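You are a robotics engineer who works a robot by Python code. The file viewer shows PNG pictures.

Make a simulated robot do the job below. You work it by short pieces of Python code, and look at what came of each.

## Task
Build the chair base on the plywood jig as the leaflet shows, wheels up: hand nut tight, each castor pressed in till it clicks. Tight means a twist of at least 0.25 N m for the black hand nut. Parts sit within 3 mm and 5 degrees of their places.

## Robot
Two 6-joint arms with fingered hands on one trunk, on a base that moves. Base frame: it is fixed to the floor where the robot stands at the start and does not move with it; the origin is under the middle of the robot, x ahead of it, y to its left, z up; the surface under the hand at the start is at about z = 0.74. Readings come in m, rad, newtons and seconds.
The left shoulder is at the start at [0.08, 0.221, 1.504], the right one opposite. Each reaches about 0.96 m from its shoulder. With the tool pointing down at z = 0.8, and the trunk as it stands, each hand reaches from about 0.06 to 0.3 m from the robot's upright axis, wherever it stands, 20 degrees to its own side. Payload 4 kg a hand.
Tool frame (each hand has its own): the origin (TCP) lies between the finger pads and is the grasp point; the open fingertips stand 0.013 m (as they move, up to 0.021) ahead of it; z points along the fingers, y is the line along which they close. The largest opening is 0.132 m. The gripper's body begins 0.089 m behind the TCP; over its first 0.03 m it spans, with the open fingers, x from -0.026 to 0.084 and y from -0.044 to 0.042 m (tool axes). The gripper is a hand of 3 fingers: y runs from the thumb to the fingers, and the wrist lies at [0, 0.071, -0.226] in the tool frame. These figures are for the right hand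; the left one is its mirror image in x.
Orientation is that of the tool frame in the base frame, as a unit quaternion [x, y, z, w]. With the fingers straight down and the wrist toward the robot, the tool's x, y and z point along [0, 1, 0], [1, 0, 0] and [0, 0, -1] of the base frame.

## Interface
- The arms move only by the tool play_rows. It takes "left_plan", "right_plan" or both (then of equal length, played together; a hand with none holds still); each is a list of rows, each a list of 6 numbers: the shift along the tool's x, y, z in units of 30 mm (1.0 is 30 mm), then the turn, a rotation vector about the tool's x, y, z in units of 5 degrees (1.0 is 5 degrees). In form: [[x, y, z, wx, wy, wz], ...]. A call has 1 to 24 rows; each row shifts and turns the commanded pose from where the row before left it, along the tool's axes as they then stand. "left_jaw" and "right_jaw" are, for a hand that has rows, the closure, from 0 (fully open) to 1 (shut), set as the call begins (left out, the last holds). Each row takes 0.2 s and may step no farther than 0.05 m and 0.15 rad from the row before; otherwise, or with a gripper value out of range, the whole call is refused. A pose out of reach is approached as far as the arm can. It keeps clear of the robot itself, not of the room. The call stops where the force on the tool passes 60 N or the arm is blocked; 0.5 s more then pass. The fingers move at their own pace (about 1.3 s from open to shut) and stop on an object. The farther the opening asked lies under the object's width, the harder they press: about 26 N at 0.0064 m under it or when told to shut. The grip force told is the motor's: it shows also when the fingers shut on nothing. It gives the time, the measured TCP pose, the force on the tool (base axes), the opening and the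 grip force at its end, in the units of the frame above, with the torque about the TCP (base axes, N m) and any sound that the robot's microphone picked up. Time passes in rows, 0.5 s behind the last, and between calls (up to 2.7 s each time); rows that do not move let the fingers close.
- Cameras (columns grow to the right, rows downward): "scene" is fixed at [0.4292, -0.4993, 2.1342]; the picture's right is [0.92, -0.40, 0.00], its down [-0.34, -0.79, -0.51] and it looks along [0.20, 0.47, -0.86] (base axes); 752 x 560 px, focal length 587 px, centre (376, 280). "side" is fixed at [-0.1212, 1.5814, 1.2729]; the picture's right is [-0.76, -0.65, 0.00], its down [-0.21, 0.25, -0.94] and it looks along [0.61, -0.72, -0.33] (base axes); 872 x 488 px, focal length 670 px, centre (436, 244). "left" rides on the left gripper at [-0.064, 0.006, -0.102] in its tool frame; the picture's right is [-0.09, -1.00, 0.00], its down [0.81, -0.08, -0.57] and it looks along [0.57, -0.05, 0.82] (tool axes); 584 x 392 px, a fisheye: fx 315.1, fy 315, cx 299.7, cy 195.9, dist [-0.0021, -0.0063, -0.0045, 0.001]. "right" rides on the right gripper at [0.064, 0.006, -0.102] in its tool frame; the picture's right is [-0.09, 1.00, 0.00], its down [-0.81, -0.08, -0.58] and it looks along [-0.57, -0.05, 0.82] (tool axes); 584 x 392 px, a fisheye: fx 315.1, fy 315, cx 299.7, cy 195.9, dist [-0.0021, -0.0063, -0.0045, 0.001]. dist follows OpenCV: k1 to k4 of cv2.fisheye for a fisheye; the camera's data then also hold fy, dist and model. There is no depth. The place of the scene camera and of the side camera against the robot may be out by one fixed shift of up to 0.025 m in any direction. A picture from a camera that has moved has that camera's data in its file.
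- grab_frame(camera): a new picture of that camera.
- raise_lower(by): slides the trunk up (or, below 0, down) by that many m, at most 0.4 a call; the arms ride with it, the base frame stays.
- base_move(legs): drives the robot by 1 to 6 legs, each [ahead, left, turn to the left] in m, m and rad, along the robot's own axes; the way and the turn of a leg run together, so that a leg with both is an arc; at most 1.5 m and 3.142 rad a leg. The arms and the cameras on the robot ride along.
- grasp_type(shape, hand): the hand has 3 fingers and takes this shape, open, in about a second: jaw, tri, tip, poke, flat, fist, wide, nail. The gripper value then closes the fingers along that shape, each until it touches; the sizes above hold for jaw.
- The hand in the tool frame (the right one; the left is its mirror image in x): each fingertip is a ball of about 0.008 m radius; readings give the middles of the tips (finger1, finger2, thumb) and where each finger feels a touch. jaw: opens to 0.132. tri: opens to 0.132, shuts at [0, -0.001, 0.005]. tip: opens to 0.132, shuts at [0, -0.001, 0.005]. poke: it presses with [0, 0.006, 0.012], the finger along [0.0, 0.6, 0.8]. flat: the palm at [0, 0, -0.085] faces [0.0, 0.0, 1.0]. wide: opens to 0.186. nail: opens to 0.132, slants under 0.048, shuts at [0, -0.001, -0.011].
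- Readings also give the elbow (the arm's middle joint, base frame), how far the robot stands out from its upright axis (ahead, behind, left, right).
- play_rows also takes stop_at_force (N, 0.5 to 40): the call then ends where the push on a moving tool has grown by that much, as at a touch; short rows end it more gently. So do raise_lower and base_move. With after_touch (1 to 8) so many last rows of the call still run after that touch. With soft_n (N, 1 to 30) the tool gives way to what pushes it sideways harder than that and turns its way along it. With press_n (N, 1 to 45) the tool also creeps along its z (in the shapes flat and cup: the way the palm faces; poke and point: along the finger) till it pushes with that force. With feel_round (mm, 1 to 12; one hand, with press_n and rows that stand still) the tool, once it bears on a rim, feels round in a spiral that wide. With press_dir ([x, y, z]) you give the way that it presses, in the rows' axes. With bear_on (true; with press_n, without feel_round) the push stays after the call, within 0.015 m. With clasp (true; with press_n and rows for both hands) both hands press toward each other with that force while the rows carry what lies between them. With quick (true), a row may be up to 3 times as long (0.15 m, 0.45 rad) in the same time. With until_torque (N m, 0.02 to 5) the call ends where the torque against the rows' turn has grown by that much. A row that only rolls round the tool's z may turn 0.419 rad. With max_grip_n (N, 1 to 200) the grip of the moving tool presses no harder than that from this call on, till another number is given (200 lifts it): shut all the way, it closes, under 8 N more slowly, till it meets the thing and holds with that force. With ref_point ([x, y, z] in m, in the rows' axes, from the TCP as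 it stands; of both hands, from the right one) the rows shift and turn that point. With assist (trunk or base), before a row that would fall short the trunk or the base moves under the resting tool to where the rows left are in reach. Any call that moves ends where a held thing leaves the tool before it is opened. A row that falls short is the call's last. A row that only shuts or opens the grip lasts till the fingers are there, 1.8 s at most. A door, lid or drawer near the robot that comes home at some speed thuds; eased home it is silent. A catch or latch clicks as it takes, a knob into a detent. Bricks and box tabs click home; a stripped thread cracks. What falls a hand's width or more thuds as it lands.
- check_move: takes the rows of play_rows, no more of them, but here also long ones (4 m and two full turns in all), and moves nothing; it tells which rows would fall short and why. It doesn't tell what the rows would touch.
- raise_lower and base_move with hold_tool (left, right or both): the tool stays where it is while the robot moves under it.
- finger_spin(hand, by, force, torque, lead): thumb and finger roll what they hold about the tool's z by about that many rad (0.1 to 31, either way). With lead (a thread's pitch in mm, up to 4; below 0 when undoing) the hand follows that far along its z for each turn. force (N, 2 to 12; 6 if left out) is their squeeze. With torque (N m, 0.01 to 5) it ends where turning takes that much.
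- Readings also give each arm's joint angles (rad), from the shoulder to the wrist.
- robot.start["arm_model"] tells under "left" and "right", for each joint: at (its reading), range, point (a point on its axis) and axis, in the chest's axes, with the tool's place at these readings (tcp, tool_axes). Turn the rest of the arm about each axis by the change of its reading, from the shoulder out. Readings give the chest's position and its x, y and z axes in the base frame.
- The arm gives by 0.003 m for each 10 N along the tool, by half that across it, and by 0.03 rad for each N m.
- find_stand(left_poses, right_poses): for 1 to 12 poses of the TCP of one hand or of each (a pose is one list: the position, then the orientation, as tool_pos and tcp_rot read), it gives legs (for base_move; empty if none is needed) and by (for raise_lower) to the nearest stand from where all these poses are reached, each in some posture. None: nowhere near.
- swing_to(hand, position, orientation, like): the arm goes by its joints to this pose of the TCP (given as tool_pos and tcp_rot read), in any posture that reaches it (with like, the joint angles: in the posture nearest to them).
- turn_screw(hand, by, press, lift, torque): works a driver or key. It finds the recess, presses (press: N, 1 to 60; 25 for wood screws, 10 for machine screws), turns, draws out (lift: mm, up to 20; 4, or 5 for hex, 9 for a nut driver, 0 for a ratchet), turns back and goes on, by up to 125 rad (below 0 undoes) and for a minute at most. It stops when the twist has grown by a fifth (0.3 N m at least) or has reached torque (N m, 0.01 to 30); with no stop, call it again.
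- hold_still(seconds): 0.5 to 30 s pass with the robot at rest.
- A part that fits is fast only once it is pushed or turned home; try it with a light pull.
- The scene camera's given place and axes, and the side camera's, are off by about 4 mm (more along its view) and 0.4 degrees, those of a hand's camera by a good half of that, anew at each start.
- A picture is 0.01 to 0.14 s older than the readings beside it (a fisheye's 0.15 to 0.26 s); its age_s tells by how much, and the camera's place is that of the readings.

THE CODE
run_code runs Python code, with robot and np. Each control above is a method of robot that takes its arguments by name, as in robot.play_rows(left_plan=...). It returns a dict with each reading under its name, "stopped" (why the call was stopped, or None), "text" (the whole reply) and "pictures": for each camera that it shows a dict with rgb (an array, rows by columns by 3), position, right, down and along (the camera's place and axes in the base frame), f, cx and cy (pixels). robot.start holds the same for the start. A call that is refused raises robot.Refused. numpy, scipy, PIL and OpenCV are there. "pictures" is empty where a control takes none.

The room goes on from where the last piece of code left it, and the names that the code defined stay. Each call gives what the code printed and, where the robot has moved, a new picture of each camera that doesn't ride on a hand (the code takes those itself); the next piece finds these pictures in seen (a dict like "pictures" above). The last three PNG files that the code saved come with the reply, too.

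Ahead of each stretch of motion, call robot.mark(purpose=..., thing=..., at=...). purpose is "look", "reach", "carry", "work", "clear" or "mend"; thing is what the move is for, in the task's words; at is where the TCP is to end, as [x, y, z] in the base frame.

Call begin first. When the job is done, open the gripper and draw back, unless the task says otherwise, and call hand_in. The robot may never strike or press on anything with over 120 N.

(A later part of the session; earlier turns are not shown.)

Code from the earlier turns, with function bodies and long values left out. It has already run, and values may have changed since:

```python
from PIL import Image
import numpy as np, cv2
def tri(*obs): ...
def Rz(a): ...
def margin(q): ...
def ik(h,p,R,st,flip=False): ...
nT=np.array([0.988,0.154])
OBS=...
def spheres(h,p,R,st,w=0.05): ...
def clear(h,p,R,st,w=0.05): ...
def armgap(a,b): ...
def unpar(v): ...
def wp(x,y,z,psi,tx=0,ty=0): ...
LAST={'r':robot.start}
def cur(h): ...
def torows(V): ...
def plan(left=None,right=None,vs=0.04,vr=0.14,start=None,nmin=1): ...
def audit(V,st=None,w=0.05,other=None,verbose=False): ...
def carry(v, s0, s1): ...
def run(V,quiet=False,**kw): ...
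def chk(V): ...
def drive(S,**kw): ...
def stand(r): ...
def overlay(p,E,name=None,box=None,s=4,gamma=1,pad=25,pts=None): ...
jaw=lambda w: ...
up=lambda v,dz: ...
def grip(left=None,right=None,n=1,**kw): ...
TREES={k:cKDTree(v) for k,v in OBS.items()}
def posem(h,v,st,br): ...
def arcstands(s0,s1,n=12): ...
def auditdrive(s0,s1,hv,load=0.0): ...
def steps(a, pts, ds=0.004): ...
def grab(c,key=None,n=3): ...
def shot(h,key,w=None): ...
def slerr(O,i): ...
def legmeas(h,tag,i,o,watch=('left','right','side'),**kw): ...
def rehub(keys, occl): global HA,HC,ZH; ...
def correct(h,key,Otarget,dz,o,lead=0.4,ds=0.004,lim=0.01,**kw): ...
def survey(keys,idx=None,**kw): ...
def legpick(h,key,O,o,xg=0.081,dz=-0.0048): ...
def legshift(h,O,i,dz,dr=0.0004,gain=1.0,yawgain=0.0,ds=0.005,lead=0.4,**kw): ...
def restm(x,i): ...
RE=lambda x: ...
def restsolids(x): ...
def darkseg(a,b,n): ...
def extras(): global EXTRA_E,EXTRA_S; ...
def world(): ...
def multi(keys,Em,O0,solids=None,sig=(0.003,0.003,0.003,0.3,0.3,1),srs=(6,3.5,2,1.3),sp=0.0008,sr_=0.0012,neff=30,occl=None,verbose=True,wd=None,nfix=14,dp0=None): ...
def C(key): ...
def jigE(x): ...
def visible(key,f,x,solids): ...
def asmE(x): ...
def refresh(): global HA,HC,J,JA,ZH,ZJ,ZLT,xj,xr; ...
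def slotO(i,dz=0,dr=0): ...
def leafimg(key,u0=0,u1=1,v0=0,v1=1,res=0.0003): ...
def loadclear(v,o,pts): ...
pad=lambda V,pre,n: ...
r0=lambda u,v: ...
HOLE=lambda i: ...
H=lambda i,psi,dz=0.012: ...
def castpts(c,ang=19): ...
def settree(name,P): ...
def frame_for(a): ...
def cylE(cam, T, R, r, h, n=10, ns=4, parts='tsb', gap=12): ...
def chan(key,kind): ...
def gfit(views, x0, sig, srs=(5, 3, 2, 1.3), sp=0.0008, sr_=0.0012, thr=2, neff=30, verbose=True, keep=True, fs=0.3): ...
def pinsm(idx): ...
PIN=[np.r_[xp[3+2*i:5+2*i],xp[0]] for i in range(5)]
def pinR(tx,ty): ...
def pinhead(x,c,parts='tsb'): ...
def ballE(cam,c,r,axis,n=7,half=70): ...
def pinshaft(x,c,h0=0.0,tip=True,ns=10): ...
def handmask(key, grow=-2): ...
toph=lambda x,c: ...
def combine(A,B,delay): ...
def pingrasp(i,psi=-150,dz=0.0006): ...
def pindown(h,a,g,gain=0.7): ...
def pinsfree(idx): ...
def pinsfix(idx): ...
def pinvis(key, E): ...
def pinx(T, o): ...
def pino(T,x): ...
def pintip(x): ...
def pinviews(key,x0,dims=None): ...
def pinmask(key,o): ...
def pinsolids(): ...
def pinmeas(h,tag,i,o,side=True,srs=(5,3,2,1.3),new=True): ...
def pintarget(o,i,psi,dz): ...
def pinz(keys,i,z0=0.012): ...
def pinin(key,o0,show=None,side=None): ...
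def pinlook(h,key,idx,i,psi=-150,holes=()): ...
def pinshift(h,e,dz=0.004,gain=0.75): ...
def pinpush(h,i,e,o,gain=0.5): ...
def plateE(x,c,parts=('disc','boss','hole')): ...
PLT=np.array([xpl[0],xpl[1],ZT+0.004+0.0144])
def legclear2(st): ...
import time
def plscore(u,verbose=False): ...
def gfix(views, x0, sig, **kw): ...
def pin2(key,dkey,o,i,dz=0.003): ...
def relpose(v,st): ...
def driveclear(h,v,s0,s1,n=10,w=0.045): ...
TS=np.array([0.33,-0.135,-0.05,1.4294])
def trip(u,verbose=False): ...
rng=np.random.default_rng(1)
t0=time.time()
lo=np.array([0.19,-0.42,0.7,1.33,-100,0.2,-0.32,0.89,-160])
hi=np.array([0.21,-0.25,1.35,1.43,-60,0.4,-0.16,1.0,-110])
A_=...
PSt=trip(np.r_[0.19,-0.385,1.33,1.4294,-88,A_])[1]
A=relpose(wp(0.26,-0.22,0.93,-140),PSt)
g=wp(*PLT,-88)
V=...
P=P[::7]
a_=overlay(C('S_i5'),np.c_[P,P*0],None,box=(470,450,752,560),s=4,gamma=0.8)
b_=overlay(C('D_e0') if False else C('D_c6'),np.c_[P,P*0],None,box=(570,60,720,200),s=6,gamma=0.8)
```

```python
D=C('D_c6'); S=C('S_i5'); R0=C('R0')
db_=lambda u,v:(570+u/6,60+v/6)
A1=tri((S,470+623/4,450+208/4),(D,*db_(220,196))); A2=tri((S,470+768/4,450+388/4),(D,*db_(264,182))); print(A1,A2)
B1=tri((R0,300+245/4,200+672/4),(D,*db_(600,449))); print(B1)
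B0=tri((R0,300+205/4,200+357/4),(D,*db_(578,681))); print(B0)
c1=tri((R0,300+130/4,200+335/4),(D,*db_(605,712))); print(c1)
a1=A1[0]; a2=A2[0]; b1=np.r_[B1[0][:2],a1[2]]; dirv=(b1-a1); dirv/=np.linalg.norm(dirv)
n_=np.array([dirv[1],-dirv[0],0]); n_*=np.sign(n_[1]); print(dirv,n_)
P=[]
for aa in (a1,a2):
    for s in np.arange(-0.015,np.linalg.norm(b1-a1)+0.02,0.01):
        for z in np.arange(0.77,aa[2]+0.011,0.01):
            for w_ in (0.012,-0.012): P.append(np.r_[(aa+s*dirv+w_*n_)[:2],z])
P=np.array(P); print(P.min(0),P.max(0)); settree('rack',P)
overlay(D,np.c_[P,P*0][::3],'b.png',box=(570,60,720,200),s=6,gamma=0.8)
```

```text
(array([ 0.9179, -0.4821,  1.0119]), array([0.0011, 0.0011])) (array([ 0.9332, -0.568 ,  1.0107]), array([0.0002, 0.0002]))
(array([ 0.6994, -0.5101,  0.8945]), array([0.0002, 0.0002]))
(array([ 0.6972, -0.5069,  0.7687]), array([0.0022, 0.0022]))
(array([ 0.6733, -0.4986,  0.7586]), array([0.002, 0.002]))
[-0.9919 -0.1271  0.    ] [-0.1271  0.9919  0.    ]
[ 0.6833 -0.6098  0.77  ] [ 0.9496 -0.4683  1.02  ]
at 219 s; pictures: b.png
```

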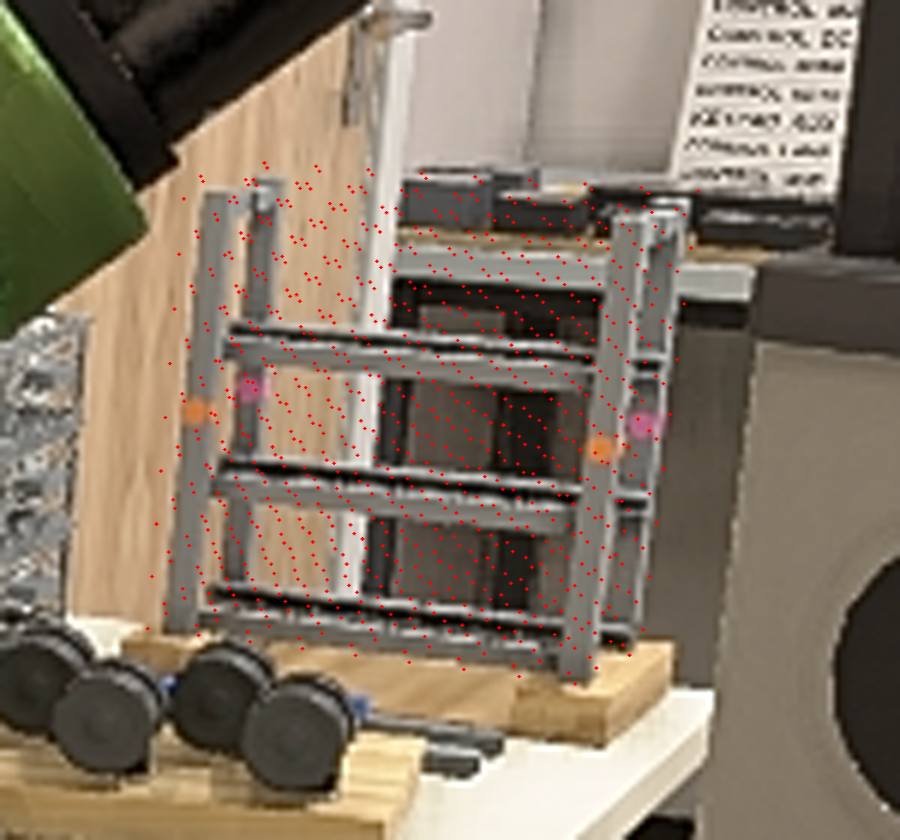

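```python
def mg(h,p,R,st):
    s=ik(h,p,R,st)
    if s is None: return -1
    m=margin(s[0]); m[2]=min((s[0][2]-0.25)*0.6,m[2]*1.5); return m.min()
for u in ([0.19,-0.385,1.33,1.4294,-88],[0.19,-0.35,1.22,1.4294,-88],[0.18,-0.33,1.15,1.4294,-88],[0.19,-0.33,1.15,1.4294,-92],[0.19,-0.30,1.1,1.4294,-90],[0.19,-0.33,1.05,1.39,-82]):
    for A_ in ([0.285,-0.24,0.93,-145],):
        print(u,A_); trip(np.r_[u,A_],True)
```

```text
[0.19, -0.385, 1.33, 1.4294, -88] [0.285, -0.24, 0.93, -145]
   margin 0.045
   clear 0.052
   margin 0.087
   clear 0.057
   A margin 0.036
   gap at pin 0.065
   turn rack 0.053
   leg 0.065
[0.19, -0.35, 1.22, 1.4294, -88] [0.285, -0.24, 0.93, -145]
   margin 0.048
   clear 0.049
   margin 0.088
   clear 0.055
   A margin 0.036
   gap at pin 0.065
   turn rack 0.053
   leg 0.094
[0.18, -0.33, 1.15, 1.4294, -88] [0.285, -0.24, 0.93, -145]
   margin 0.06
   clear 0.046
   margin 0.096
   clear 0.053
   A margin 0.036
   gap at pin 0.065
   turn rack 0.053
   leg 0.103
[0.19, -0.33, 1.15, 1.4294, -92] [0.285, -0.24, 0.93, -145]
   margin 0.053
   clear 0.045
   margin 0.092
   clear 0.05
   A margin 0.036
   gap at pin 0.065
   turn rack 0.053
   leg 0.113
[0.19, -0.3, 1.1, 1.4294, -90] [0.285, -0.24, 0.93, -145]
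   margin 0.057
   clear 0.04
   margin 0.094
   clear 0.048
   A margin 0.036
   gap at pin 0.065
   turn rack 0.053
   leg 0.135
[0.19, -0.33, 1.05, 1.39, -82] [0.285, -0.24, 0.93, -145]
   margin 0.057
   clear 0.047
   margin 0.092
   clear 0.053
   A margin -0.002
   gap at pin 0.065
   turn rack 0.053
   leg 0.122
at 219 s; pictures: none, as the robot has not moved
```

```python
st=stand(LAST['r']); aR=cur('right')
AREL=wp(0.29,-0.24,0.905,-145); w=relpose(AREL,st)
V=plan(right=[up(aR,0.04),wp(0.68,0.76,0.885,-105),w],vs=0.04); audit(V,w=0.03)
auditdrive(st,TS,{'left':cur('left'),'right':w})
robot.mark(purpose='clear',thing='blue pin',at=[float(x) for x in w[:3]])
r=run(V)
grab('side','D_i6',n=6); shot('left','L_i6')
robot.mark(purpose='reach',thing='blue pin',at=[float(x) for x in PIN[2]])
r=drive(TS)
g=pingrasp(2,-150)
V=plan(left=[wp(0.745,-0.15,0.89,-150),wp(0.80,-0.26,0.875,-150),up(g,0.05),up(g,0.018)],vs=0.036); audit(V,w=0.022)
overlay(C('D_i6'),None,'a.png',box=(330,250,450,340),s=8,gamma=0.8)
```

```text
right: 13 rows, joint margin 0.17 (row 13, joint 2), max step 0.15, clear 0.199 green (row 3), end q [ 0.37 -0.6   2.39  0.57 -1.4   2.17]
   arm gap 0.112 (row 2)
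left drive clear (np.float64(0.10962533609495291), 'leafD') tcp to obstacles 0.137
right drive clear (np.float64(0.0470681805592584), 'rack') tcp to obstacles 0.11
  base to table leg 0.04 edge 0.235
right [   0.5247    0.5626    0.9093 -128.8991   -0.1462   -0.0699] F [-0.5, 0.7, -0.1] T [-0.01, 0.0, 0.03] w 0.0225 g 0.1
  stand [0.1583 0.7082 0.2211 1.4297] t 222.4 ["right hand out of reach, approached as far as the arm can: row 12 (row 12: the arm would meet the robot's body; short by 0.025 m and 0.035 rad)", "right joints allow a turn about the tool's z of: [0.524, 0.0]"]
left [   0.7126   -0.0307    0.8919 -149.4329   -0.0427    0.1562] F [-0.5, -0.5, 0.0] T [0.01, 0.03, 0.01] w 0.0203 g 0.1
right [   0.6514   -0.3855    0.9087 -143.8992   -0.2044    0.1039] F [0.0, 0.0, 0.3] T [0.03, 0.02, 0.01] w 0.0225 g 0.1
  stand [ 0.3339 -0.1508 -0.0391  1.429 ] t 226.9 []
left: 11 rows, joint margin 0.36 (row 6, joint 4), max step 0.17, clear 0.013 castors (row 11), end q [-0.81  0.37  1.16 -0.69 -1.41 -1.7 ]
   arm gap 0.020 (row 11)
at 227 s; pictures: scene, side, a.png
```

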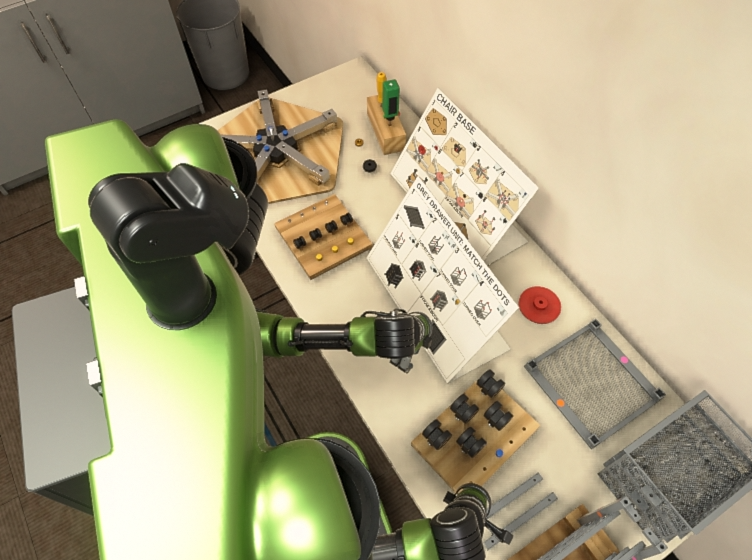

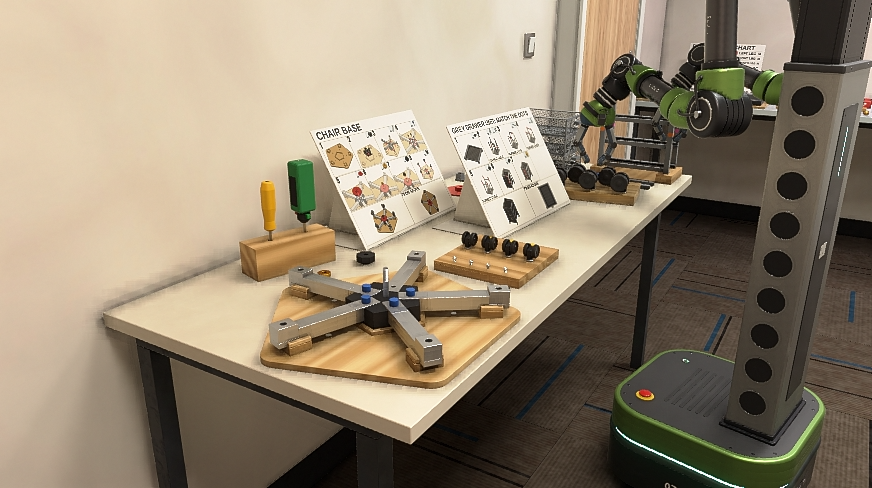

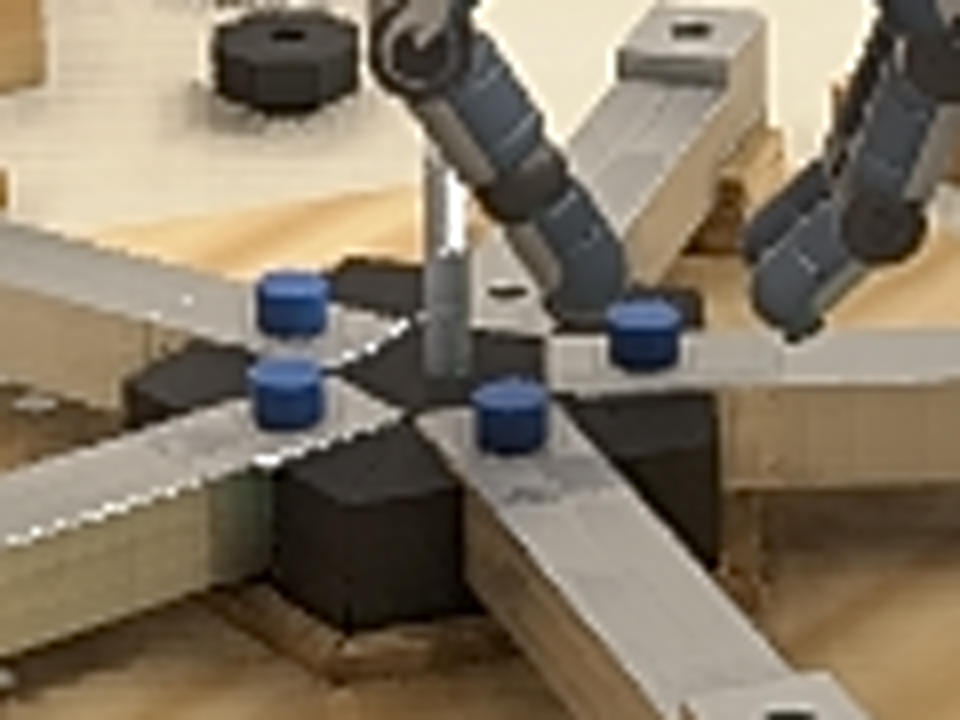

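```python
st=stand(LAST['r']); aR=cur('right')
def gapinfo(vl,vr):
    a=spheres('left',*unpar(vl),st,0.022); b=spheres('right',*unpar(vr),st,0.022); d=np.linalg.norm(a[0][:,None]-b[0][None],axis=2)-a[1][:,None]-b[1][None]; i,j=np.unravel_index(d.argmin(),d.shape); return round(d.min(),3),int(i),int(j)
for psi in (-140,-150,-158,-165):
    g=pingrasp(2,psi); print(psi,gapinfo(g,aR),gapinfo(up(g,0.05),aR),gapinfo(up(g,0.1),aR),round(clear('left',*unpar(g),st,0.022)[0],3))
g=pingrasp(2,-152)
for dv in ([0,0,0.05,0],[0,0,0.1,0],[-0.03,-0.03,0,0],[-0.03,-0.03,0.02,-10],[-0.04,-0.04,0.03,0],[0,0,0,15],[-0.02,-0.04,0.05,0]):
    v=aR+np.r_[dv,0,0]; print(dv,gapinfo(g,v),gapinfo(up(g,0.05),v),gapinfo(up(g,0.1),v),clear('right',*unpar(v),st,0.022),round(mg('right',*unpar(v),st),2),end=' '); chk(plan(right=[v]))
```

```text
-140 (np.float64(0.021), 16, 0) (np.float64(0.028), 16, 0) (np.float64(0.05), 16, 0) 0.009
-150 (np.float64(0.02), 16, 0) (np.float64(0.027), 16, 0) (np.float64(0.05), 16, 0) 0.012
-158 (np.float64(0.021), 16, 0) (np.float64(0.028), 16, 0) (np.float64(0.051), 16, 0) 0.009
-165 (np.float64(0.024), 16, 0) (np.float64(0.031), 16, 0) (np.float64(0.053), 16, 0) 0.006
[0, 0, 0.05, 0] (np.float64(0.02), 16, 15) (np.float64(0.02), 16, 0) (np.float64(0.027), 16, 0) (np.float64(0.051307235442333905), 'rack') 0.14 every row is in reach
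right fingertips at the last pose, as now bent (base frame): [[0.643, -0.404, 0.955], [0.628, -0.385, 0.955], [0.666, -0.372, 0.956]]
[0, 0, 0.1, 0] (np.float64(0.031), 16, 14) (np.float64(0.02), 16, 15) (np.float64(0.02), 16, 0) (np.float64(0.08773360955269219), 'rack') -0.03 right hand would fall short: row 5 (row 5: joint 3 at its end (1 is at the shoulder); short by 0.007 m and 0.0 rad; the last pose is in reach with the trunk moved by 0.05 m; with assist the robot looks for a place from which the rows are in reach)
right fingertips at the last pose, as now bent (base frame): [[0.643, -0.404, 1.005], [0.628, -0.385, 1.005], [0.666, -0.372, 1.006]]
[-0.03, -0.03, 0, 0] (np.float64(0.062), 16, 0) (np.float64(0.067), 16, 0) (np.float64(0.085), 16, 0) (np.float64(0.017016540770270788), 'rack') 0.28 right hand would fall short: row 1, 2, 3 (row 1: the arm would meet the robot's body; short by 0.009 m and 0.0 rad; no clear posture reaches the last pose from here; it does with the base 0.0 m ahead and 0.1 to the left; it does with the tool turned by [-0.262, 0.035, 0.0] rad about the base axes; with assist the robot looks for a place from which the rows are in reach)
right fingertips at the last pose, as now bent (base frame): [[0.613, -0.434, 0.905], [0.598, -0.415, 0.905], [0.636, -0.402, 0.906]]
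[-0.03, -0.03, 0.02, -10] (np.float64(0.063), 16, 15) (np.float64(0.063), 16, 0) (np.float64(0.077), 16, 0) (np.float64(0.025001957162652716), 'rack') 0.17 right hand would fall short: row 1, 2, 3 (row 1: the arm would meet the robot's body; short by 0.01 m and 0.035 rad; no clear posture reaches the last pose from here; it does with the base 0.0 m ahead and 0.1 to the left; it does with the tool turned by [-0.227, -0.122, 0.0] rad about the base axes; with assist the robot looks for a place from which the rows are in reach)
right fingertips at the last pose, as now bent (base frame): [[0.609, -0.432, 0.925], [0.598, -0.411, 0.925], [0.638, -0.405, 0.926]]
[-0.04, -0.04, 0.03, 0] (np.float64(0.075), 16, 15) (np.float64(0.076), 16, 0) (np.float64(0.086), 16, 0) (np.float64(0.027097971795014615), 'rack') 0.15 right hand would fall short: row 1, 2, 3 (row 1: the arm would meet the robot's body; short by 0.012 m and 0.0 rad; no clear posture reaches the last pose from here; it does with the base 0.071 m ahead and 0.071 to the left; it does with the tool turned by [-0.262, 0.035, 0.0] rad about the base axes; with assist the robot looks for a place from which the rows are in reach)
right fingertips at the last pose, as now bent (base frame): [[0.603, -0.444, 0.935], [0.588, -0.425, 0.935], [0.626, -0.412, 0.936]]
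[0, 0, 0, 15] (np.float64(0.02), 16, 0) (np.float64(0.027), 16, 0) (np.float64(0.05), 16, 0) (np.float64(0.04388863909336942), 'rack') 0.37 right hand would fall short: row 2, 3 (row 2: the arm would meet the robot's body; short by 0.0 m and 0.087 rad; the last pose is in reach with the trunk moved by -0.05 m; with assist the robot looks for a place from which the rows are in reach)
right fingertips at the last pose, as now bent (base frame): [[0.648, -0.405, 0.905], [0.629, -0.391, 0.905], [0.663, -0.368, 0.906]]
[-0.02, -0.04, 0.05, 0] (np.float64(0.06), 16, 15) (np.float64(0.06), 16, 0) (np.float64(0.065), 16, 0) (np.float64(0.03063751686424665), 'rack') 0.13 right hand would fall short: row 1, 2, 3 (row 1: the arm would meet the robot's body; short by 0.013 m and 0.0 rad; no clear posture reaches the last pose from here; it does with the base 0.0 m ahead and 0.1 to the left; it does with the tool turned by [-0.262, 0.035, 0.0] rad about the base axes; with assist the robot looks for a place from which the rows are in reach)
right fingertips at the last pose, as now bent (base frame): [[0.622, -0.444, 0.955], [0.608, -0.425, 0.955], [0.646, -0.412, 0.956]]
at 227 s; pictures: scene, side
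```

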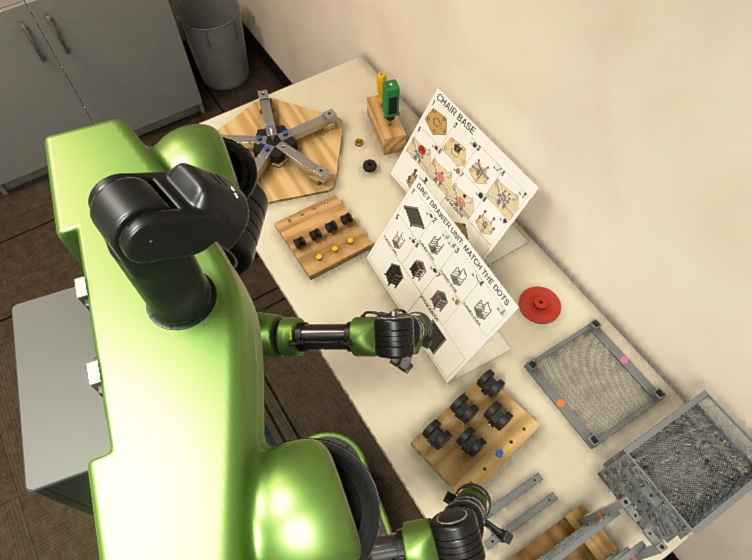

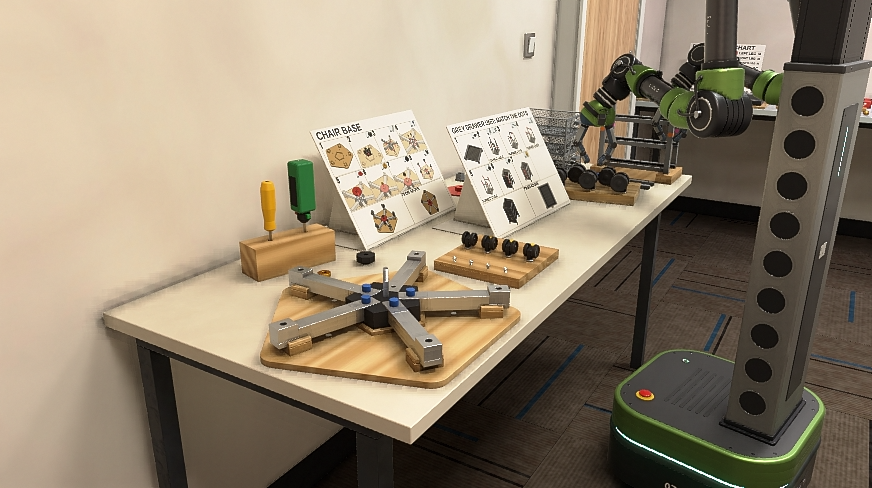

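```python
g=pingrasp(2,-152)
W=[wp(0.765,-0.14,0.89,-151),wp(0.812,-0.255,0.872,-152),up(g,0.05),up(g,0.018)]
V=plan(left=W,vs=0.036); audit(V,w=0.022)
c=chk(plan(left=W+[up(g,-0.004)],vs=0.036))
assert 'every row is in reach' in c['text']
r=run(V,left_jaw=jaw(0.025))
a,g=pinlook('left','L_i7',[2],2,-152,holes=(0,1,3,4))
overlay(C('L_i7'),pinsfix([2])(0,C('L_i7')['position']),'a.png',box=(0,0,584,392),s=2,gamma=0.7)
```

```text
left: 11 rows, joint margin 0.40 (row 0, joint 2), max step 0.16, clear 0.012 castors (row 11), end q [-0.81  0.36  1.18 -0.69 -1.39 -1.73]
   arm gap 0.020 (row 11)
every row is in reach
left fingertips at the last pose, as now bent (base frame): [[0.8, -0.277, 0.783], [0.811, -0.298, 0.783], [0.838, -0.27, 0.784]]
left [   0.8212   -0.2778    0.8073 -152.0061    0.059     0.0982] F [-0.1, 0.3, -0.5] T [0.0, 0.01, -0.02] w 0.024 g 0.0
  stand [ 0.3339 -0.1481 -0.0388  1.4303] t 229.6 ["left joints allow a turn about the tool's z of: [1.047, -4.887]"]
gfit [0.0] 
  sd [0.0] {'L_i7': [0.2, 1.3, 2.2]} [('L_i7', 26, 0.16), ('L_i7', 47, 0.44)]
to go [  1.7  -4.5 -18.7] [ 0.1   0.03 -0.05] in tool [ 4.8  0.5 18.7]
at 230 s; pictures: scene, side, a.png
```

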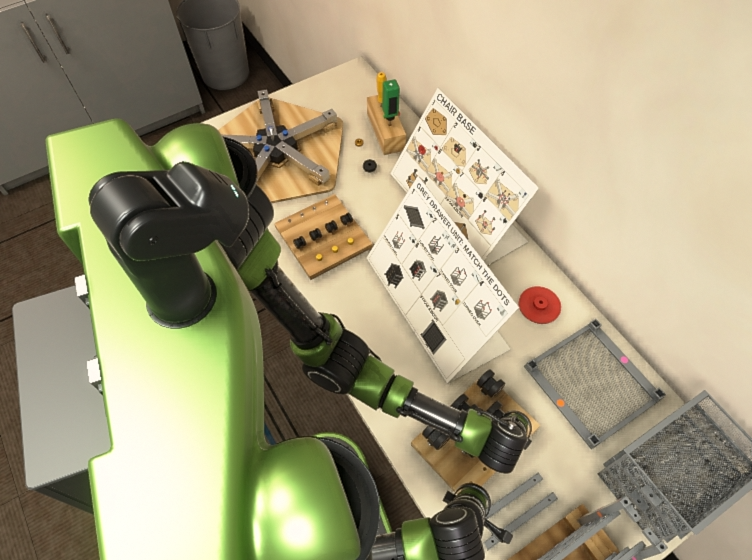

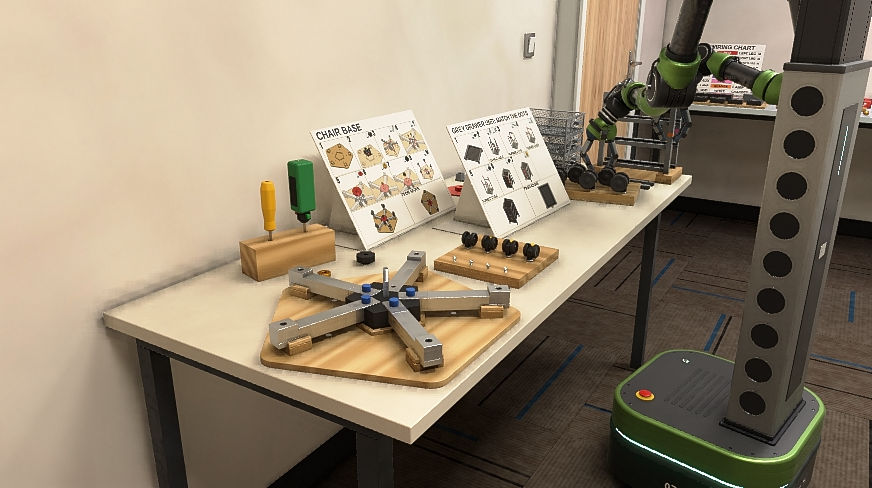

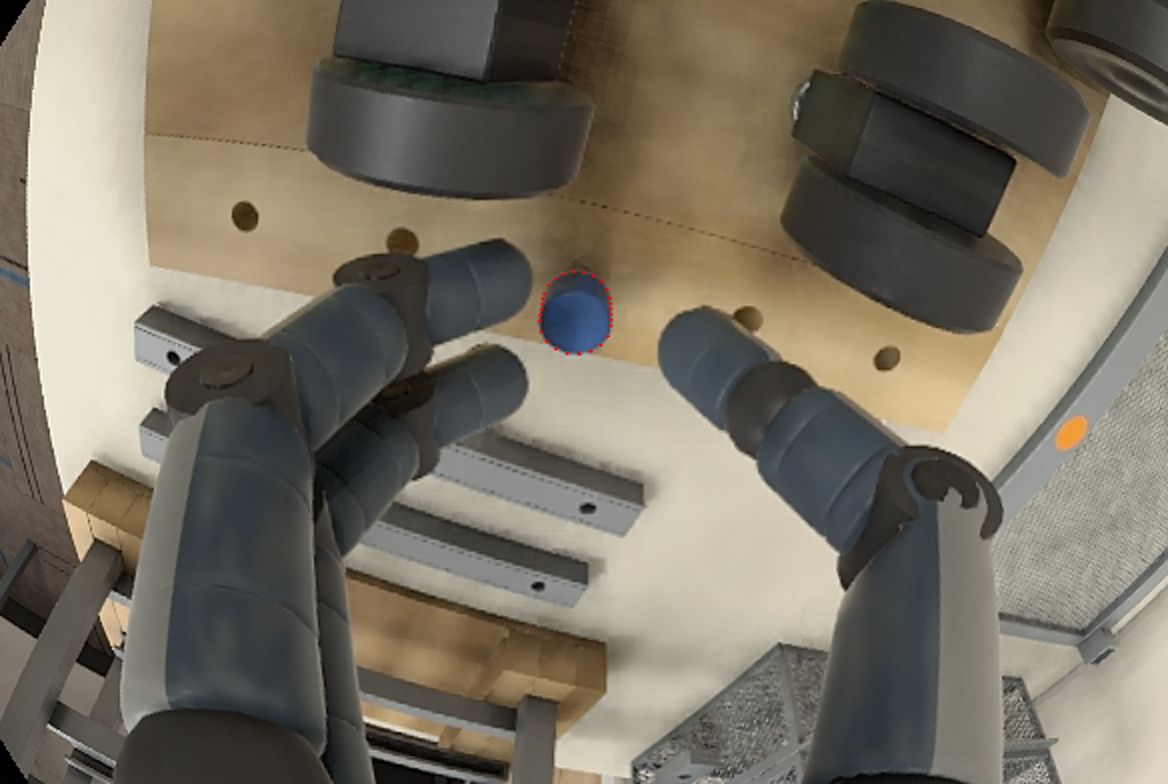

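```python
r=pindown('left',a,up(g,-0.0022),0.8)
a,g=pinlook('left','L_i8',[2],2,-152,holes=(0,1,3,4))
e=unpar(a)[1].T@(g-a)[:3]
if abs(e[0])<0.0013 and abs(e[1])<0.0018 and -0.003<e[2]<0.0006:
    r=grip(left=1.0,n=3,max_grip_n=10)
```

```text
left [   0.8227   -0.2818    0.7881 -152.1043    0.0591    0.0981] F [0.7, -0.1, -0.2] T [-0.01, 0.02, 0.0] w 0.024 g 0.0
  stand [ 0.3341 -0.1483 -0.0388  1.4303] t 231.1 ["left joints allow a turn about the tool's z of: [1.047, -1.222]"]
gfit [0.0] 
  sd [0.0] {'L_i8': [0.2, 0.2, 1.6]} [('L_i8', 27, 0.15), ('L_i8', 46, 0.45)]
to go [0.1 1.5 1.7] [ 0.19  0.04 -0.03] in tool [-1.2 -0.8 -1.7]
left [   0.8232   -0.2813    0.7876 -152.0061    0.059     0.0982] F [1.8, 0.7, 0.0] T [0.0, -0.03, -0.02] w 0.0068 g 9.3
  stand [ 0.3347 -0.1485 -0.0388  1.4297] t 232.9 ["left joints allow a turn about the tool's z of: [1.047, -1.222]", 'left_touch: [[-0.0068, 0.011, 0.0052], [0.0055, 0.0084, 0.0049], [0.0002, -0.0032, 0.0042]]']
  tips [[-0.0119, 0.013, 0.0049], [0.0114, 0.0096, 0.005], [0.0001, -0.01, 0.004]]
at 233 s; pictures: scene, side
```

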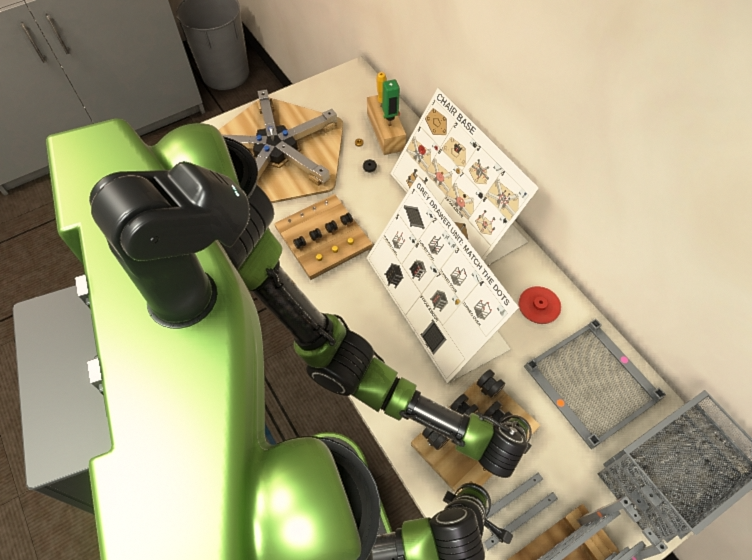

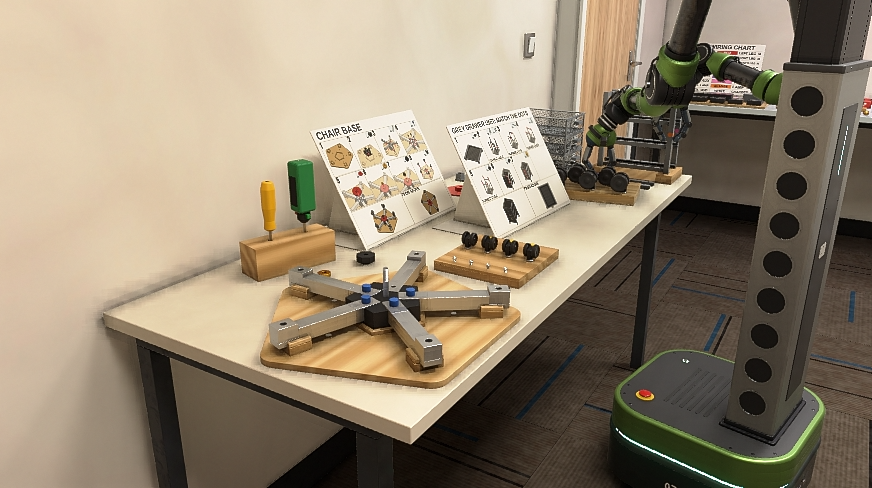

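```python
st=stand(LAST['r']); a=cur('left')
PSt=np.array([(0.553-0.195+0.154*0.345)/0.988,-0.345,1.2,st[3]]); print(PSt)
tL=relpose(wp(0.42,0.06,0.905,-135),st); print(tL)
V0=steps(a,[up(a,0.004),up(a,0.028)],0.008)
V1=plan(left=[up(a,0.07),wp(0.80,-0.21,0.90,-148),tL],start={'left':V0[-1]})['left']
V={'left':np.vstack([V0,V1[1:]])}; audit(V,w=0.01); chk(V)
print('tip clear',min(TREES['castors'].query(v[:3]-[0,0,0.046])[0] for v in V['left']))
auditdrive(st,PSt,{'left':tL,'right':cur('right')}); print(min(legclear2(s) for s in arcstands(st,PSt)))
print(np.array(arcstands(st,PSt,7)).round(3))
for dx,dy,dh in ((0,0,0),(0.02,0,0),(-0.02,0,0),(0,0.02,0),(0,-0.02,0),(0,0,0.05),(0,0,-0.05)):
    s=PSt+[dx,dy,dh,0]; v=wp(*PLT,-88); print(dx,dy,dh,round(mg('right',*unpar(v),s),2),clear('right',*unpar(v),s,0.045))
```

```text
[ 0.4161 -0.345   1.2     1.4297]
[   0.7567   -0.1049    0.905  -137.2237    0.        0.    ]
left: 13 rows, joint margin 0.26 (row 13, joint 4), max step 0.17, clear 0.012 castors (row 3), end q [-0.63 -0.04  1.96 -0.7  -1.75 -1.92]
   arm gap 0.018 (row 2)
every row is in reach
left fingertips at the last pose, as now bent (base frame): [[0.739, -0.105, 0.901], [0.757, -0.121, 0.901], [0.764, -0.098, 0.902]]
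tip clear 0.029917795289565476
left drive clear (np.float64(0.07669328058217449), 'castors') tcp to obstacles 0.075
right drive clear (np.float64(0.037943893433320705), 'rack') tcp to obstacles 0.066
  base to table leg 0.813 edge 0.195
0.07358719214127034
[[ 0.335 -0.149 -0.039  1.43 ]
 [ 0.33  -0.186  0.168  1.43 ]
 [ 0.333 -0.224  0.374  1.43 ]
 [ 0.344 -0.26   0.581  1.43 ]
 [ 0.362 -0.293  0.787  1.43 ]
 [ 0.386 -0.322  0.994  1.43 ]
 [ 0.416 -0.345  1.2    1.43 ]]
0 0 0 0.15 (np.float64(0.05134123349242879), 'leafD')
0.02 0 0 0.26 (np.float64(0.04644549084323511), 'leafD')
-0.02 0 0 -1 (np.float64(0.05830449436587936), 'wall')
0 0.02 0 0.23 (np.float64(0.041997238120404526), 'leafD')
0 -0.02 0 -1 (np.float64(0.05830449436587936), 'wall')
0 0 0.05 0.2 (np.float64(0.04554726841733896), 'leafD')
0 0 -0.05 0.06 (np.float64(0.05830449436587936), 'wall')
at 233 s; pictures: scene, side
```

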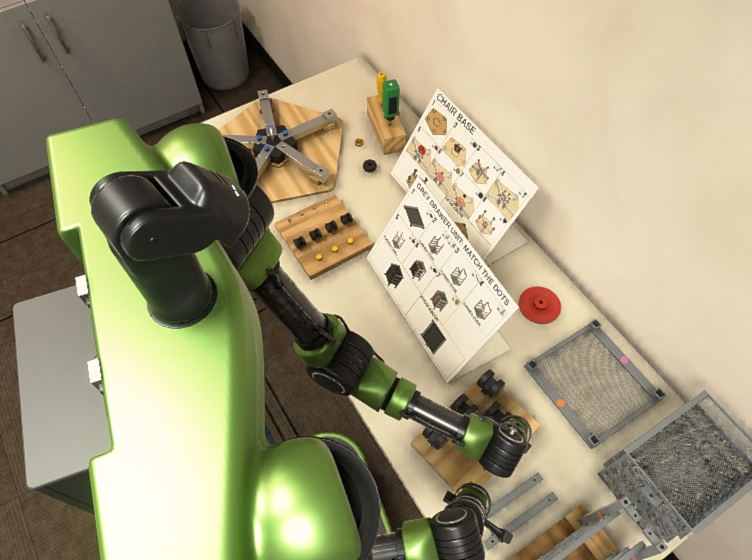

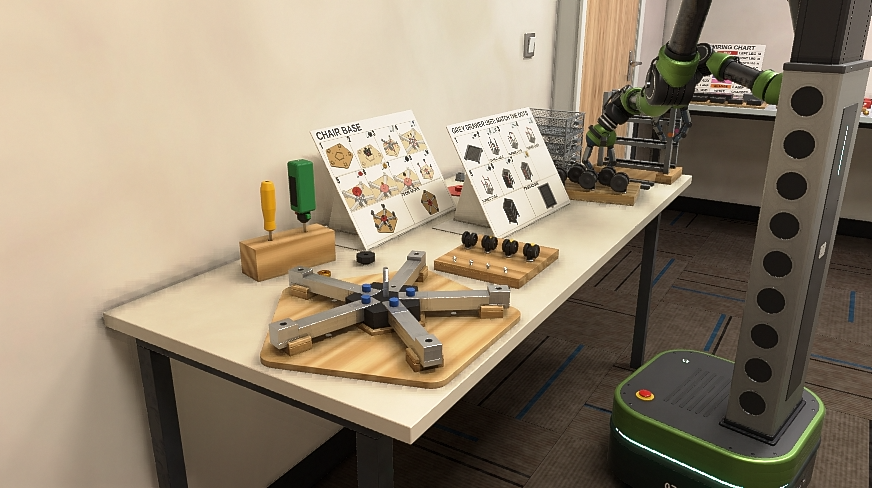

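```python
for PSt in (np.array([0.425,-0.335,1.15,st[3]]),np.array([0.42,-0.345,1.2,st[3]]),np.array([0.415,-0.33,1.1,st[3]])):
    o=[]
    for s in arcstands(st,PSt,9):
        c,rr=spheres('right',*unpar(carry(cur('right'),st,s)),s,0.03); d=[(round((t.query(c)[0]-rr).min(),3),k,int((t.query(c)[0]-rr).argmin())) for k,t in TREES.items()]; o.append(min(d))
    print(PSt,[(float(a),b,c) for a,b,c in o], 'edge',0.553-nT@PSt[:2])
    for z,dz in ((1.43,0.11),(1.37,0.05),(1.37,0),(1.35,0)):
        s=np.r_[PSt[:3],z]
        print('  ',z,dz,[(psi,round(mg('right',*unpar(up(wp(*PLT,psi),dz)),s),2),round(clear('right',*unpar(up(wp(*PLT,psi),dz)),s,0.045)[0],3)) for psi in (-95,-85,-75,-65)])
```

```text
[ 0.425  -0.335   1.15    1.4297] [(0.038, 'rack', 3), (0.061, 'rack', 3), (0.089, 'rack', 3), (0.08, 'castors', 12), (0.072, 'castors', 12), (0.07, 'castors', 12), (0.07, 'castors', 4), (0.073, 'castors', 4), (0.042, 'rack', 17)] edge 0.18469000000000008
   1.43 0.11 [(-95, np.float64(0.55), np.float64(0.061)), (-85, np.float64(0.51), np.float64(0.058)), (-75, np.float64(0.47), np.float64(0.057)), (-65, np.float64(0.43), np.float64(0.058))]
   1.37 0.05 [(-95, np.float64(0.55), np.float64(0.039)), (-85, np.float64(0.51), np.float64(0.042)), (-75, np.float64(0.47), np.float64(0.047)), (-65, np.float64(0.43), np.float64(0.051))]
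   1.37 0 [(-95, np.float64(0.44), np.float64(0.032)), (-85, np.float64(0.4), np.float64(0.036)), (-75, np.float64(0.35), np.float64(0.04)), (-65, np.float64(0.29), np.float64(0.045))]
   1.35 0 [(-95, np.float64(0.49), np.float64(0.032)), (-85, np.float64(0.45), np.float64(0.035)), (-75, np.float64(0.41), np.float64(0.038)), (-65, np.float64(0.35), np.float64(0.042))]
[ 0.42   -0.345   1.2     1.4297] [(0.038, 'rack', 3), (0.062, 'rack', 3), (0.093, 'rack', 3), (0.08, 'castors', 12), (0.074, 'castors', 12), (0.071, 'castors', 12), (0.071, 'castors', 4), (0.075, 'castors', 4), (0.04, 'rack', 17)] edge 0.19117000000000006
   1.43 0.11 [(-95, np.float64(0.54), np.float64(0.061)), (-85, np.float64(0.5), np.float64(0.058)), (-75, np.float64(0.46), np.float64(0.057)), (-65, np.float64(0.42), np.float64(0.058))]
   1.37 0.05 [(-95, np.float64(0.54), np.float64(0.038)), (-85, np.float64(0.5), np.float64(0.042)), (-75, np.float64(0.46), np.float64(0.046)), (-65, np.float64(0.42), np.float64(0.051))]
   1.37 0 [(-95, np.float64(0.43), np.float64(0.031)), (-85, np.float64(0.39), np.float64(0.035)), (-75, np.float64(0.34), np.float64(0.039)), (-65, np.float64(0.28), np.float64(0.045))]
   1.35 0 [(-95, np.float64(0.48), np.float64(0.031)), (-85, np.float64(0.44), np.float64(0.033)), (-75, np.float64(0.4), np.float64(0.037)), (-65, np.float64(0.34), np.float64(0.041))]
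[ 0.415  -0.33    1.1     1.4297] [(0.038, 'rack', 3), (0.06, 'rack', 3), (0.087, 'rack', 3), (0.082, 'castors', 12), (0.073, 'castors', 12), (0.071, 'castors', 12), (0.071, 'castors', 4), (0.072, 'castors', 8), (0.057, 'rack', 17)] edge 0.19380000000000003
   1.43 0.11 [(-95, np.float64(0.51), np.float64(0.061)), (-85, np.float64(0.47), np.float64(0.058)), (-75, np.float64(0.43), np.float64(0.057)), (-65, np.float64(0.37), np.float64(0.058))]
   1.37 0.05 [(-95, np.float64(0.51), np.float64(0.04)), (-85, np.float64(0.47), np.float64(0.044)), (-75, np.float64(0.43), np.float64(0.049)), (-65, np.float64(0.37), np.float64(0.055))]
   1.37 0 [(-95, np.float64(0.39), np.float64(0.033)), (-85, np.float64(0.35), np.float64(0.037)), (-75, np.float64(0.29), np.float64(0.042)), (-65, np.float64(0.21), np.float64(0.049))]
   1.35 0 [(-95, np.float64(0.44), np.float64(0.032)), (-85, np.float64(0.4), np.float64(0.035)), (-75, np.float64(0.35), np.float64(0.038)), (-65, np.float64(0.29), np.float64(0.044))]
at 233 s; pictures: none, as the robot has not moved
```

```python
robot.mark(purpose='carry',thing='blue pin',at=[float(x) for x in HOLE(4)+[0,0,0.016]])
r=run(V)
shot('left','L_i9',w=0.012); oL,imL=pinin('L_i9',(np.array([0,0.0036,-0.001]),np.array([0,0.03,-1.]))); print(r['left_fingertips'])
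assert r['left_gripper_width']>0.003 and not r['stopped']
PSt=np.array([0.416,-0.338,1.12,st[3]])
robot.mark(purpose='reach',thing='red plate',at=[float(x) for x in PLT])
r=drive(PSt)
st=stand(LAST['r']); g=wp(*PLT,-78)
W=[wp(0.87,-0.19,0.915,-76),wp(1.0,-0.175,0.90,-77),wp(1.09,-0.07,0.88,-78),up(g,0.095)]
V=plan(right=W); audit(V,w=0.045); chk(V)
print([ (round(float(clear('right',*unpar(v),st,0.045)[0]),3),clear('right',*unpar(v),st,0.045)[1]) for v in V['right']])
```

```text
left [   0.7546   -0.104     0.9052 -137.3899   -0.243    -0.2687] F [-0.3, 0.0, 0.0] T [-0.02, -0.01, 0.0] w 0.0052 g 10.0
  stand [ 0.3327 -0.1476 -0.0389  1.4288] t 236.0 ["left joints allow a turn about the tool's z of: [1.047, -0.349]", 'left_touch: [[-0.0069, 0.0103, 0.0047], [0.0065, 0.0077, 0.0053], [0.0001, -0.0032, 0.0044]]']
L_i9 pin top in hand [ 0.   5.  -2.1] lean [-0.1  2.9] tip [ 0.1  2.8 41.9]
[[-0.0117, 0.0139, 0.0054], [0.0114, 0.0096, 0.005], [0.0002, -0.0094, 0.0047]]
left [  0.5521   0.0615   0.9046 -72.2811   0.1838  -0.4353] F [0.5, 0.0, 0.4] T [0.01, -0.04, -0.04] w 0.0052 g 9.6
right [  0.7613  -0.1508   0.9093 -78.864   -0.103   -0.1252] F [1.0, -0.4, 0.3] T [0.01, -0.02, 0.01] w 0.0225 g 0.0
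  stand [ 0.4136 -0.338   1.0952  1.4285] t 239.3 ['left_touch: [[-0.0064, 0.0096, 0.0047], [0.006, 0.008, 0.0046], [0.0001, -0.0032, 0.0036]]']
right: 15 rows, joint margin 0.21 (row 0, joint 2), max step 0.17, clear 0.054 rack (row 6), end q [ 0.51  0.62  0.89  0.67 -1.29  1.82]
   arm gap 0.151 (row 0)
right hand would fall short: row 1, 2, 3, 4, 5, 6, 7, 8 (row 1: the arm would meet the robot's body; short by 0.013 m and 0.0 rad; another posture of the arm reaches the last pose; with assist the robot looks for a place from which the rows are in reach)
right fingertips at the last pose, as now bent (base frame): [[1.14, 0.008, 0.851], [1.117, 0.002, 0.851], [1.121, 0.043, 0.852]]
[(0.056, 'rack'), (0.062, 'rack'), (0.068, 'rack'), (0.068, 'rack'), (0.061, 'rack'), (0.054, 'rack'), (0.054, 'rack'), (0.06, 'rack'), (0.067, 'rack'), (0.07, 'leafD'), (0.073, 'leafD'), (0.083, 'leafD'), (0.091, 'wall'), (0.073, 'wall'), (0.061, 'wall'), (0.057, 'wall')]
at 239 s; pictures: scene, side
```

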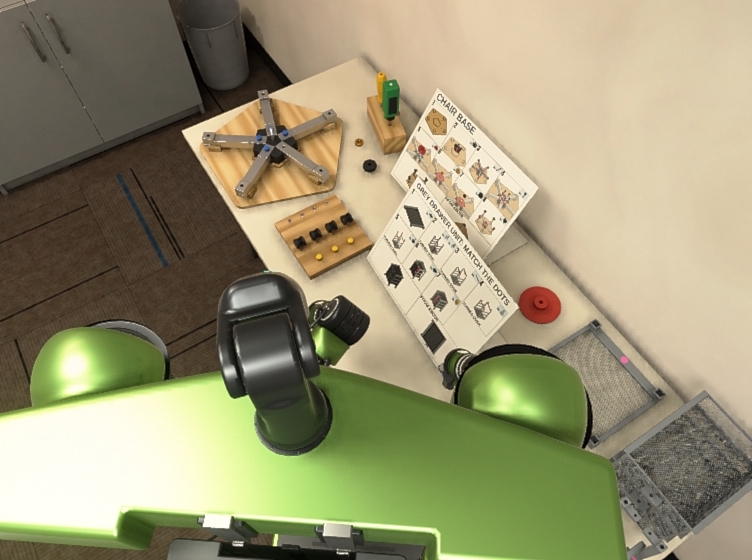

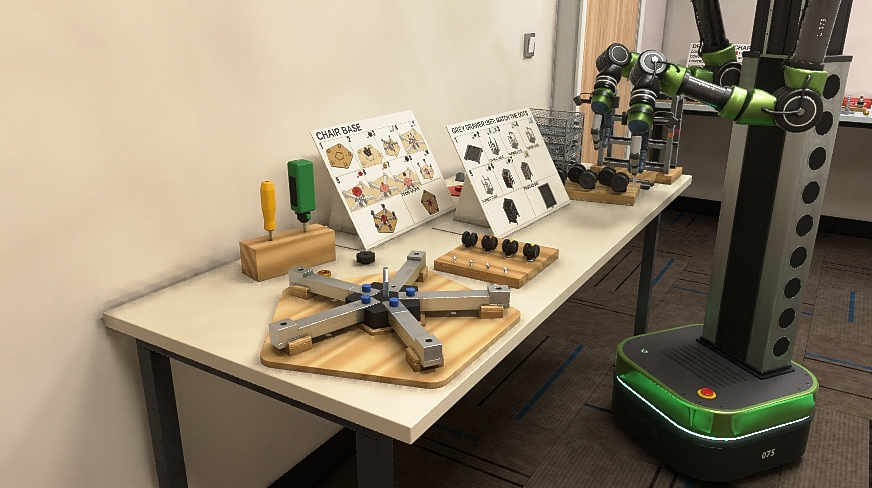

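```python
def elrel(h,v,st):
    s=ik(h,*unpar(v),st); return (Rz(-st[2])@(s[2]-np.r_[st[:2],0])).round(3),s[0].round(2)
print(LAST['r']['right_joint angles'],elrel('right',cur('right'),st))
def okmove(V):
    rows={h:torows(v)[:24] for h,v in V.items()}; t=robot.check_move(**{h+'_plan':rows[h] for h in rows})['text']; return 'every row is in reach' in t,t.split('\n')[0][:150]
for v in (wp(0.82,-0.15,0.88,-60),wp(0.85,-0.17,0.88,-50),wp(0.87,-0.18,0.87,-50),wp(0.90,-0.18,0.87,-50),wp(0.93,-0.18,0.87,-60),wp(0.96,-0.18,0.87,-70),wp(1.0,-0.175,0.87,-77),wp(0.80,-0.15,0.87,-75),wp(0.80,-0.15,0.90,-55),wp(0.87,-0.16,0.90,-45)):
    t=robot.check_move(right_plan=torows(np.array([cur('right'),v])))['text'].split('\n')[0][:110]
    c=clear('right',*unpar(v),st,0.04); print(v[:4],*elrel('right',v,st),round(c[0],3),c[1],t)
```

```text
[0.241, -0.501, 0.0, 2.339, 0.539, -1.393, 2.258] (array([-0.058, -0.188,  1.071]), array([ 0.24, -0.49,  2.35,  0.54, -1.42,  2.27]))
[  0.82  -0.15   0.88 -60.  ] [ 0.009 -0.187  1.052] [ 0.45 -0.31  2.15  0.7  -1.7   1.83] 0.044 castors right hand would fall short: row 1 (row 1: the arm would meet the robot's body; short by 0.065 m and 0.332 rad
[  0.85  -0.17   0.88 -50.  ] [ 0.036 -0.194  1.047] [ 0.57 -0.24  2.09  0.73 -1.89  1.62] 0.042 castors right hand would fall short: row 1 (row 1: the arm would meet the robot's body; short by 0.095 m and 0.506 rad
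[  0.87  -0.18   0.87 -50.  ] [ 0.047 -0.198  1.046] [ 0.63 -0.21  2.03  0.73 -1.91  1.56] 0.036 castors right hand would fall short: row 1 (row 1: the arm would meet the robot's body; short by 0.119 m and 0.506 rad
[  0.9   -0.18   0.87 -50.  ] [ 0.07  -0.214  1.044] [ 0.67 -0.14  1.97  0.73 -1.94  1.53] 0.031 castors right hand would fall short: row 1 (row 1: the arm would meet the robot's body; short by 0.147 m and 0.506 rad
[  0.93  -0.18   0.87 -60.  ] [ 0.082 -0.223  1.044] [ 0.72 -0.1   1.92  0.73 -1.86  1.63] 0.037 castors right hand would fall short: row 1 (row 1: the arm would meet the robot's body; short by 0.176 m and 0.332 rad
[  0.96  -0.18   0.87 -70.  ] [ 0.093 -0.234  1.044] [ 0.75 -0.05  1.88  0.71 -1.77  1.74] 0.056 rack right hand would fall short: row 1 (row 1: the arm would meet the robot's body; short by 0.205 m and 0.157 rad
[  1.     -0.175   0.87  -77.   ] [ 0.115 -0.256  1.047] [ 0.77  0.03  1.79  0.7  -1.7   1.81] 0.062 rack right hand would fall short: row 1 (row 1: the arm would meet the robot's body; short by 0.243 m and 0.017 rad
[  0.8   -0.15   0.87 -75.  ] [-0.027 -0.179  1.061] [ 0.38 -0.41  2.19  0.62 -1.45  2.05] 0.032 castors right hand would fall short: row 1 (row 1: the arm would meet the robot's body; short by 0.054 m and 0.07 rad;
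[  0.8   -0.15   0.9  -55.  ] [ 0.002 -0.188  1.053] [ 0.41 -0.33  2.22  0.71 -1.76  1.84] 0.047 rack right hand would fall short: row 1 (row 1: the arm would meet the robot's body; short by 0.039 m and 0.401 rad
[  0.87  -0.16   0.9  -45.  ] [ 0.064 -0.212  1.044] [ 0.57 -0.15  2.07  0.75 -2.    1.61] 0.038 leafD right hand would fall short: row 1 (row 1: the arm would meet the robot's body; short by 0.11 m and 0.576 rad;
at 239 s; pictures: scene, side
```

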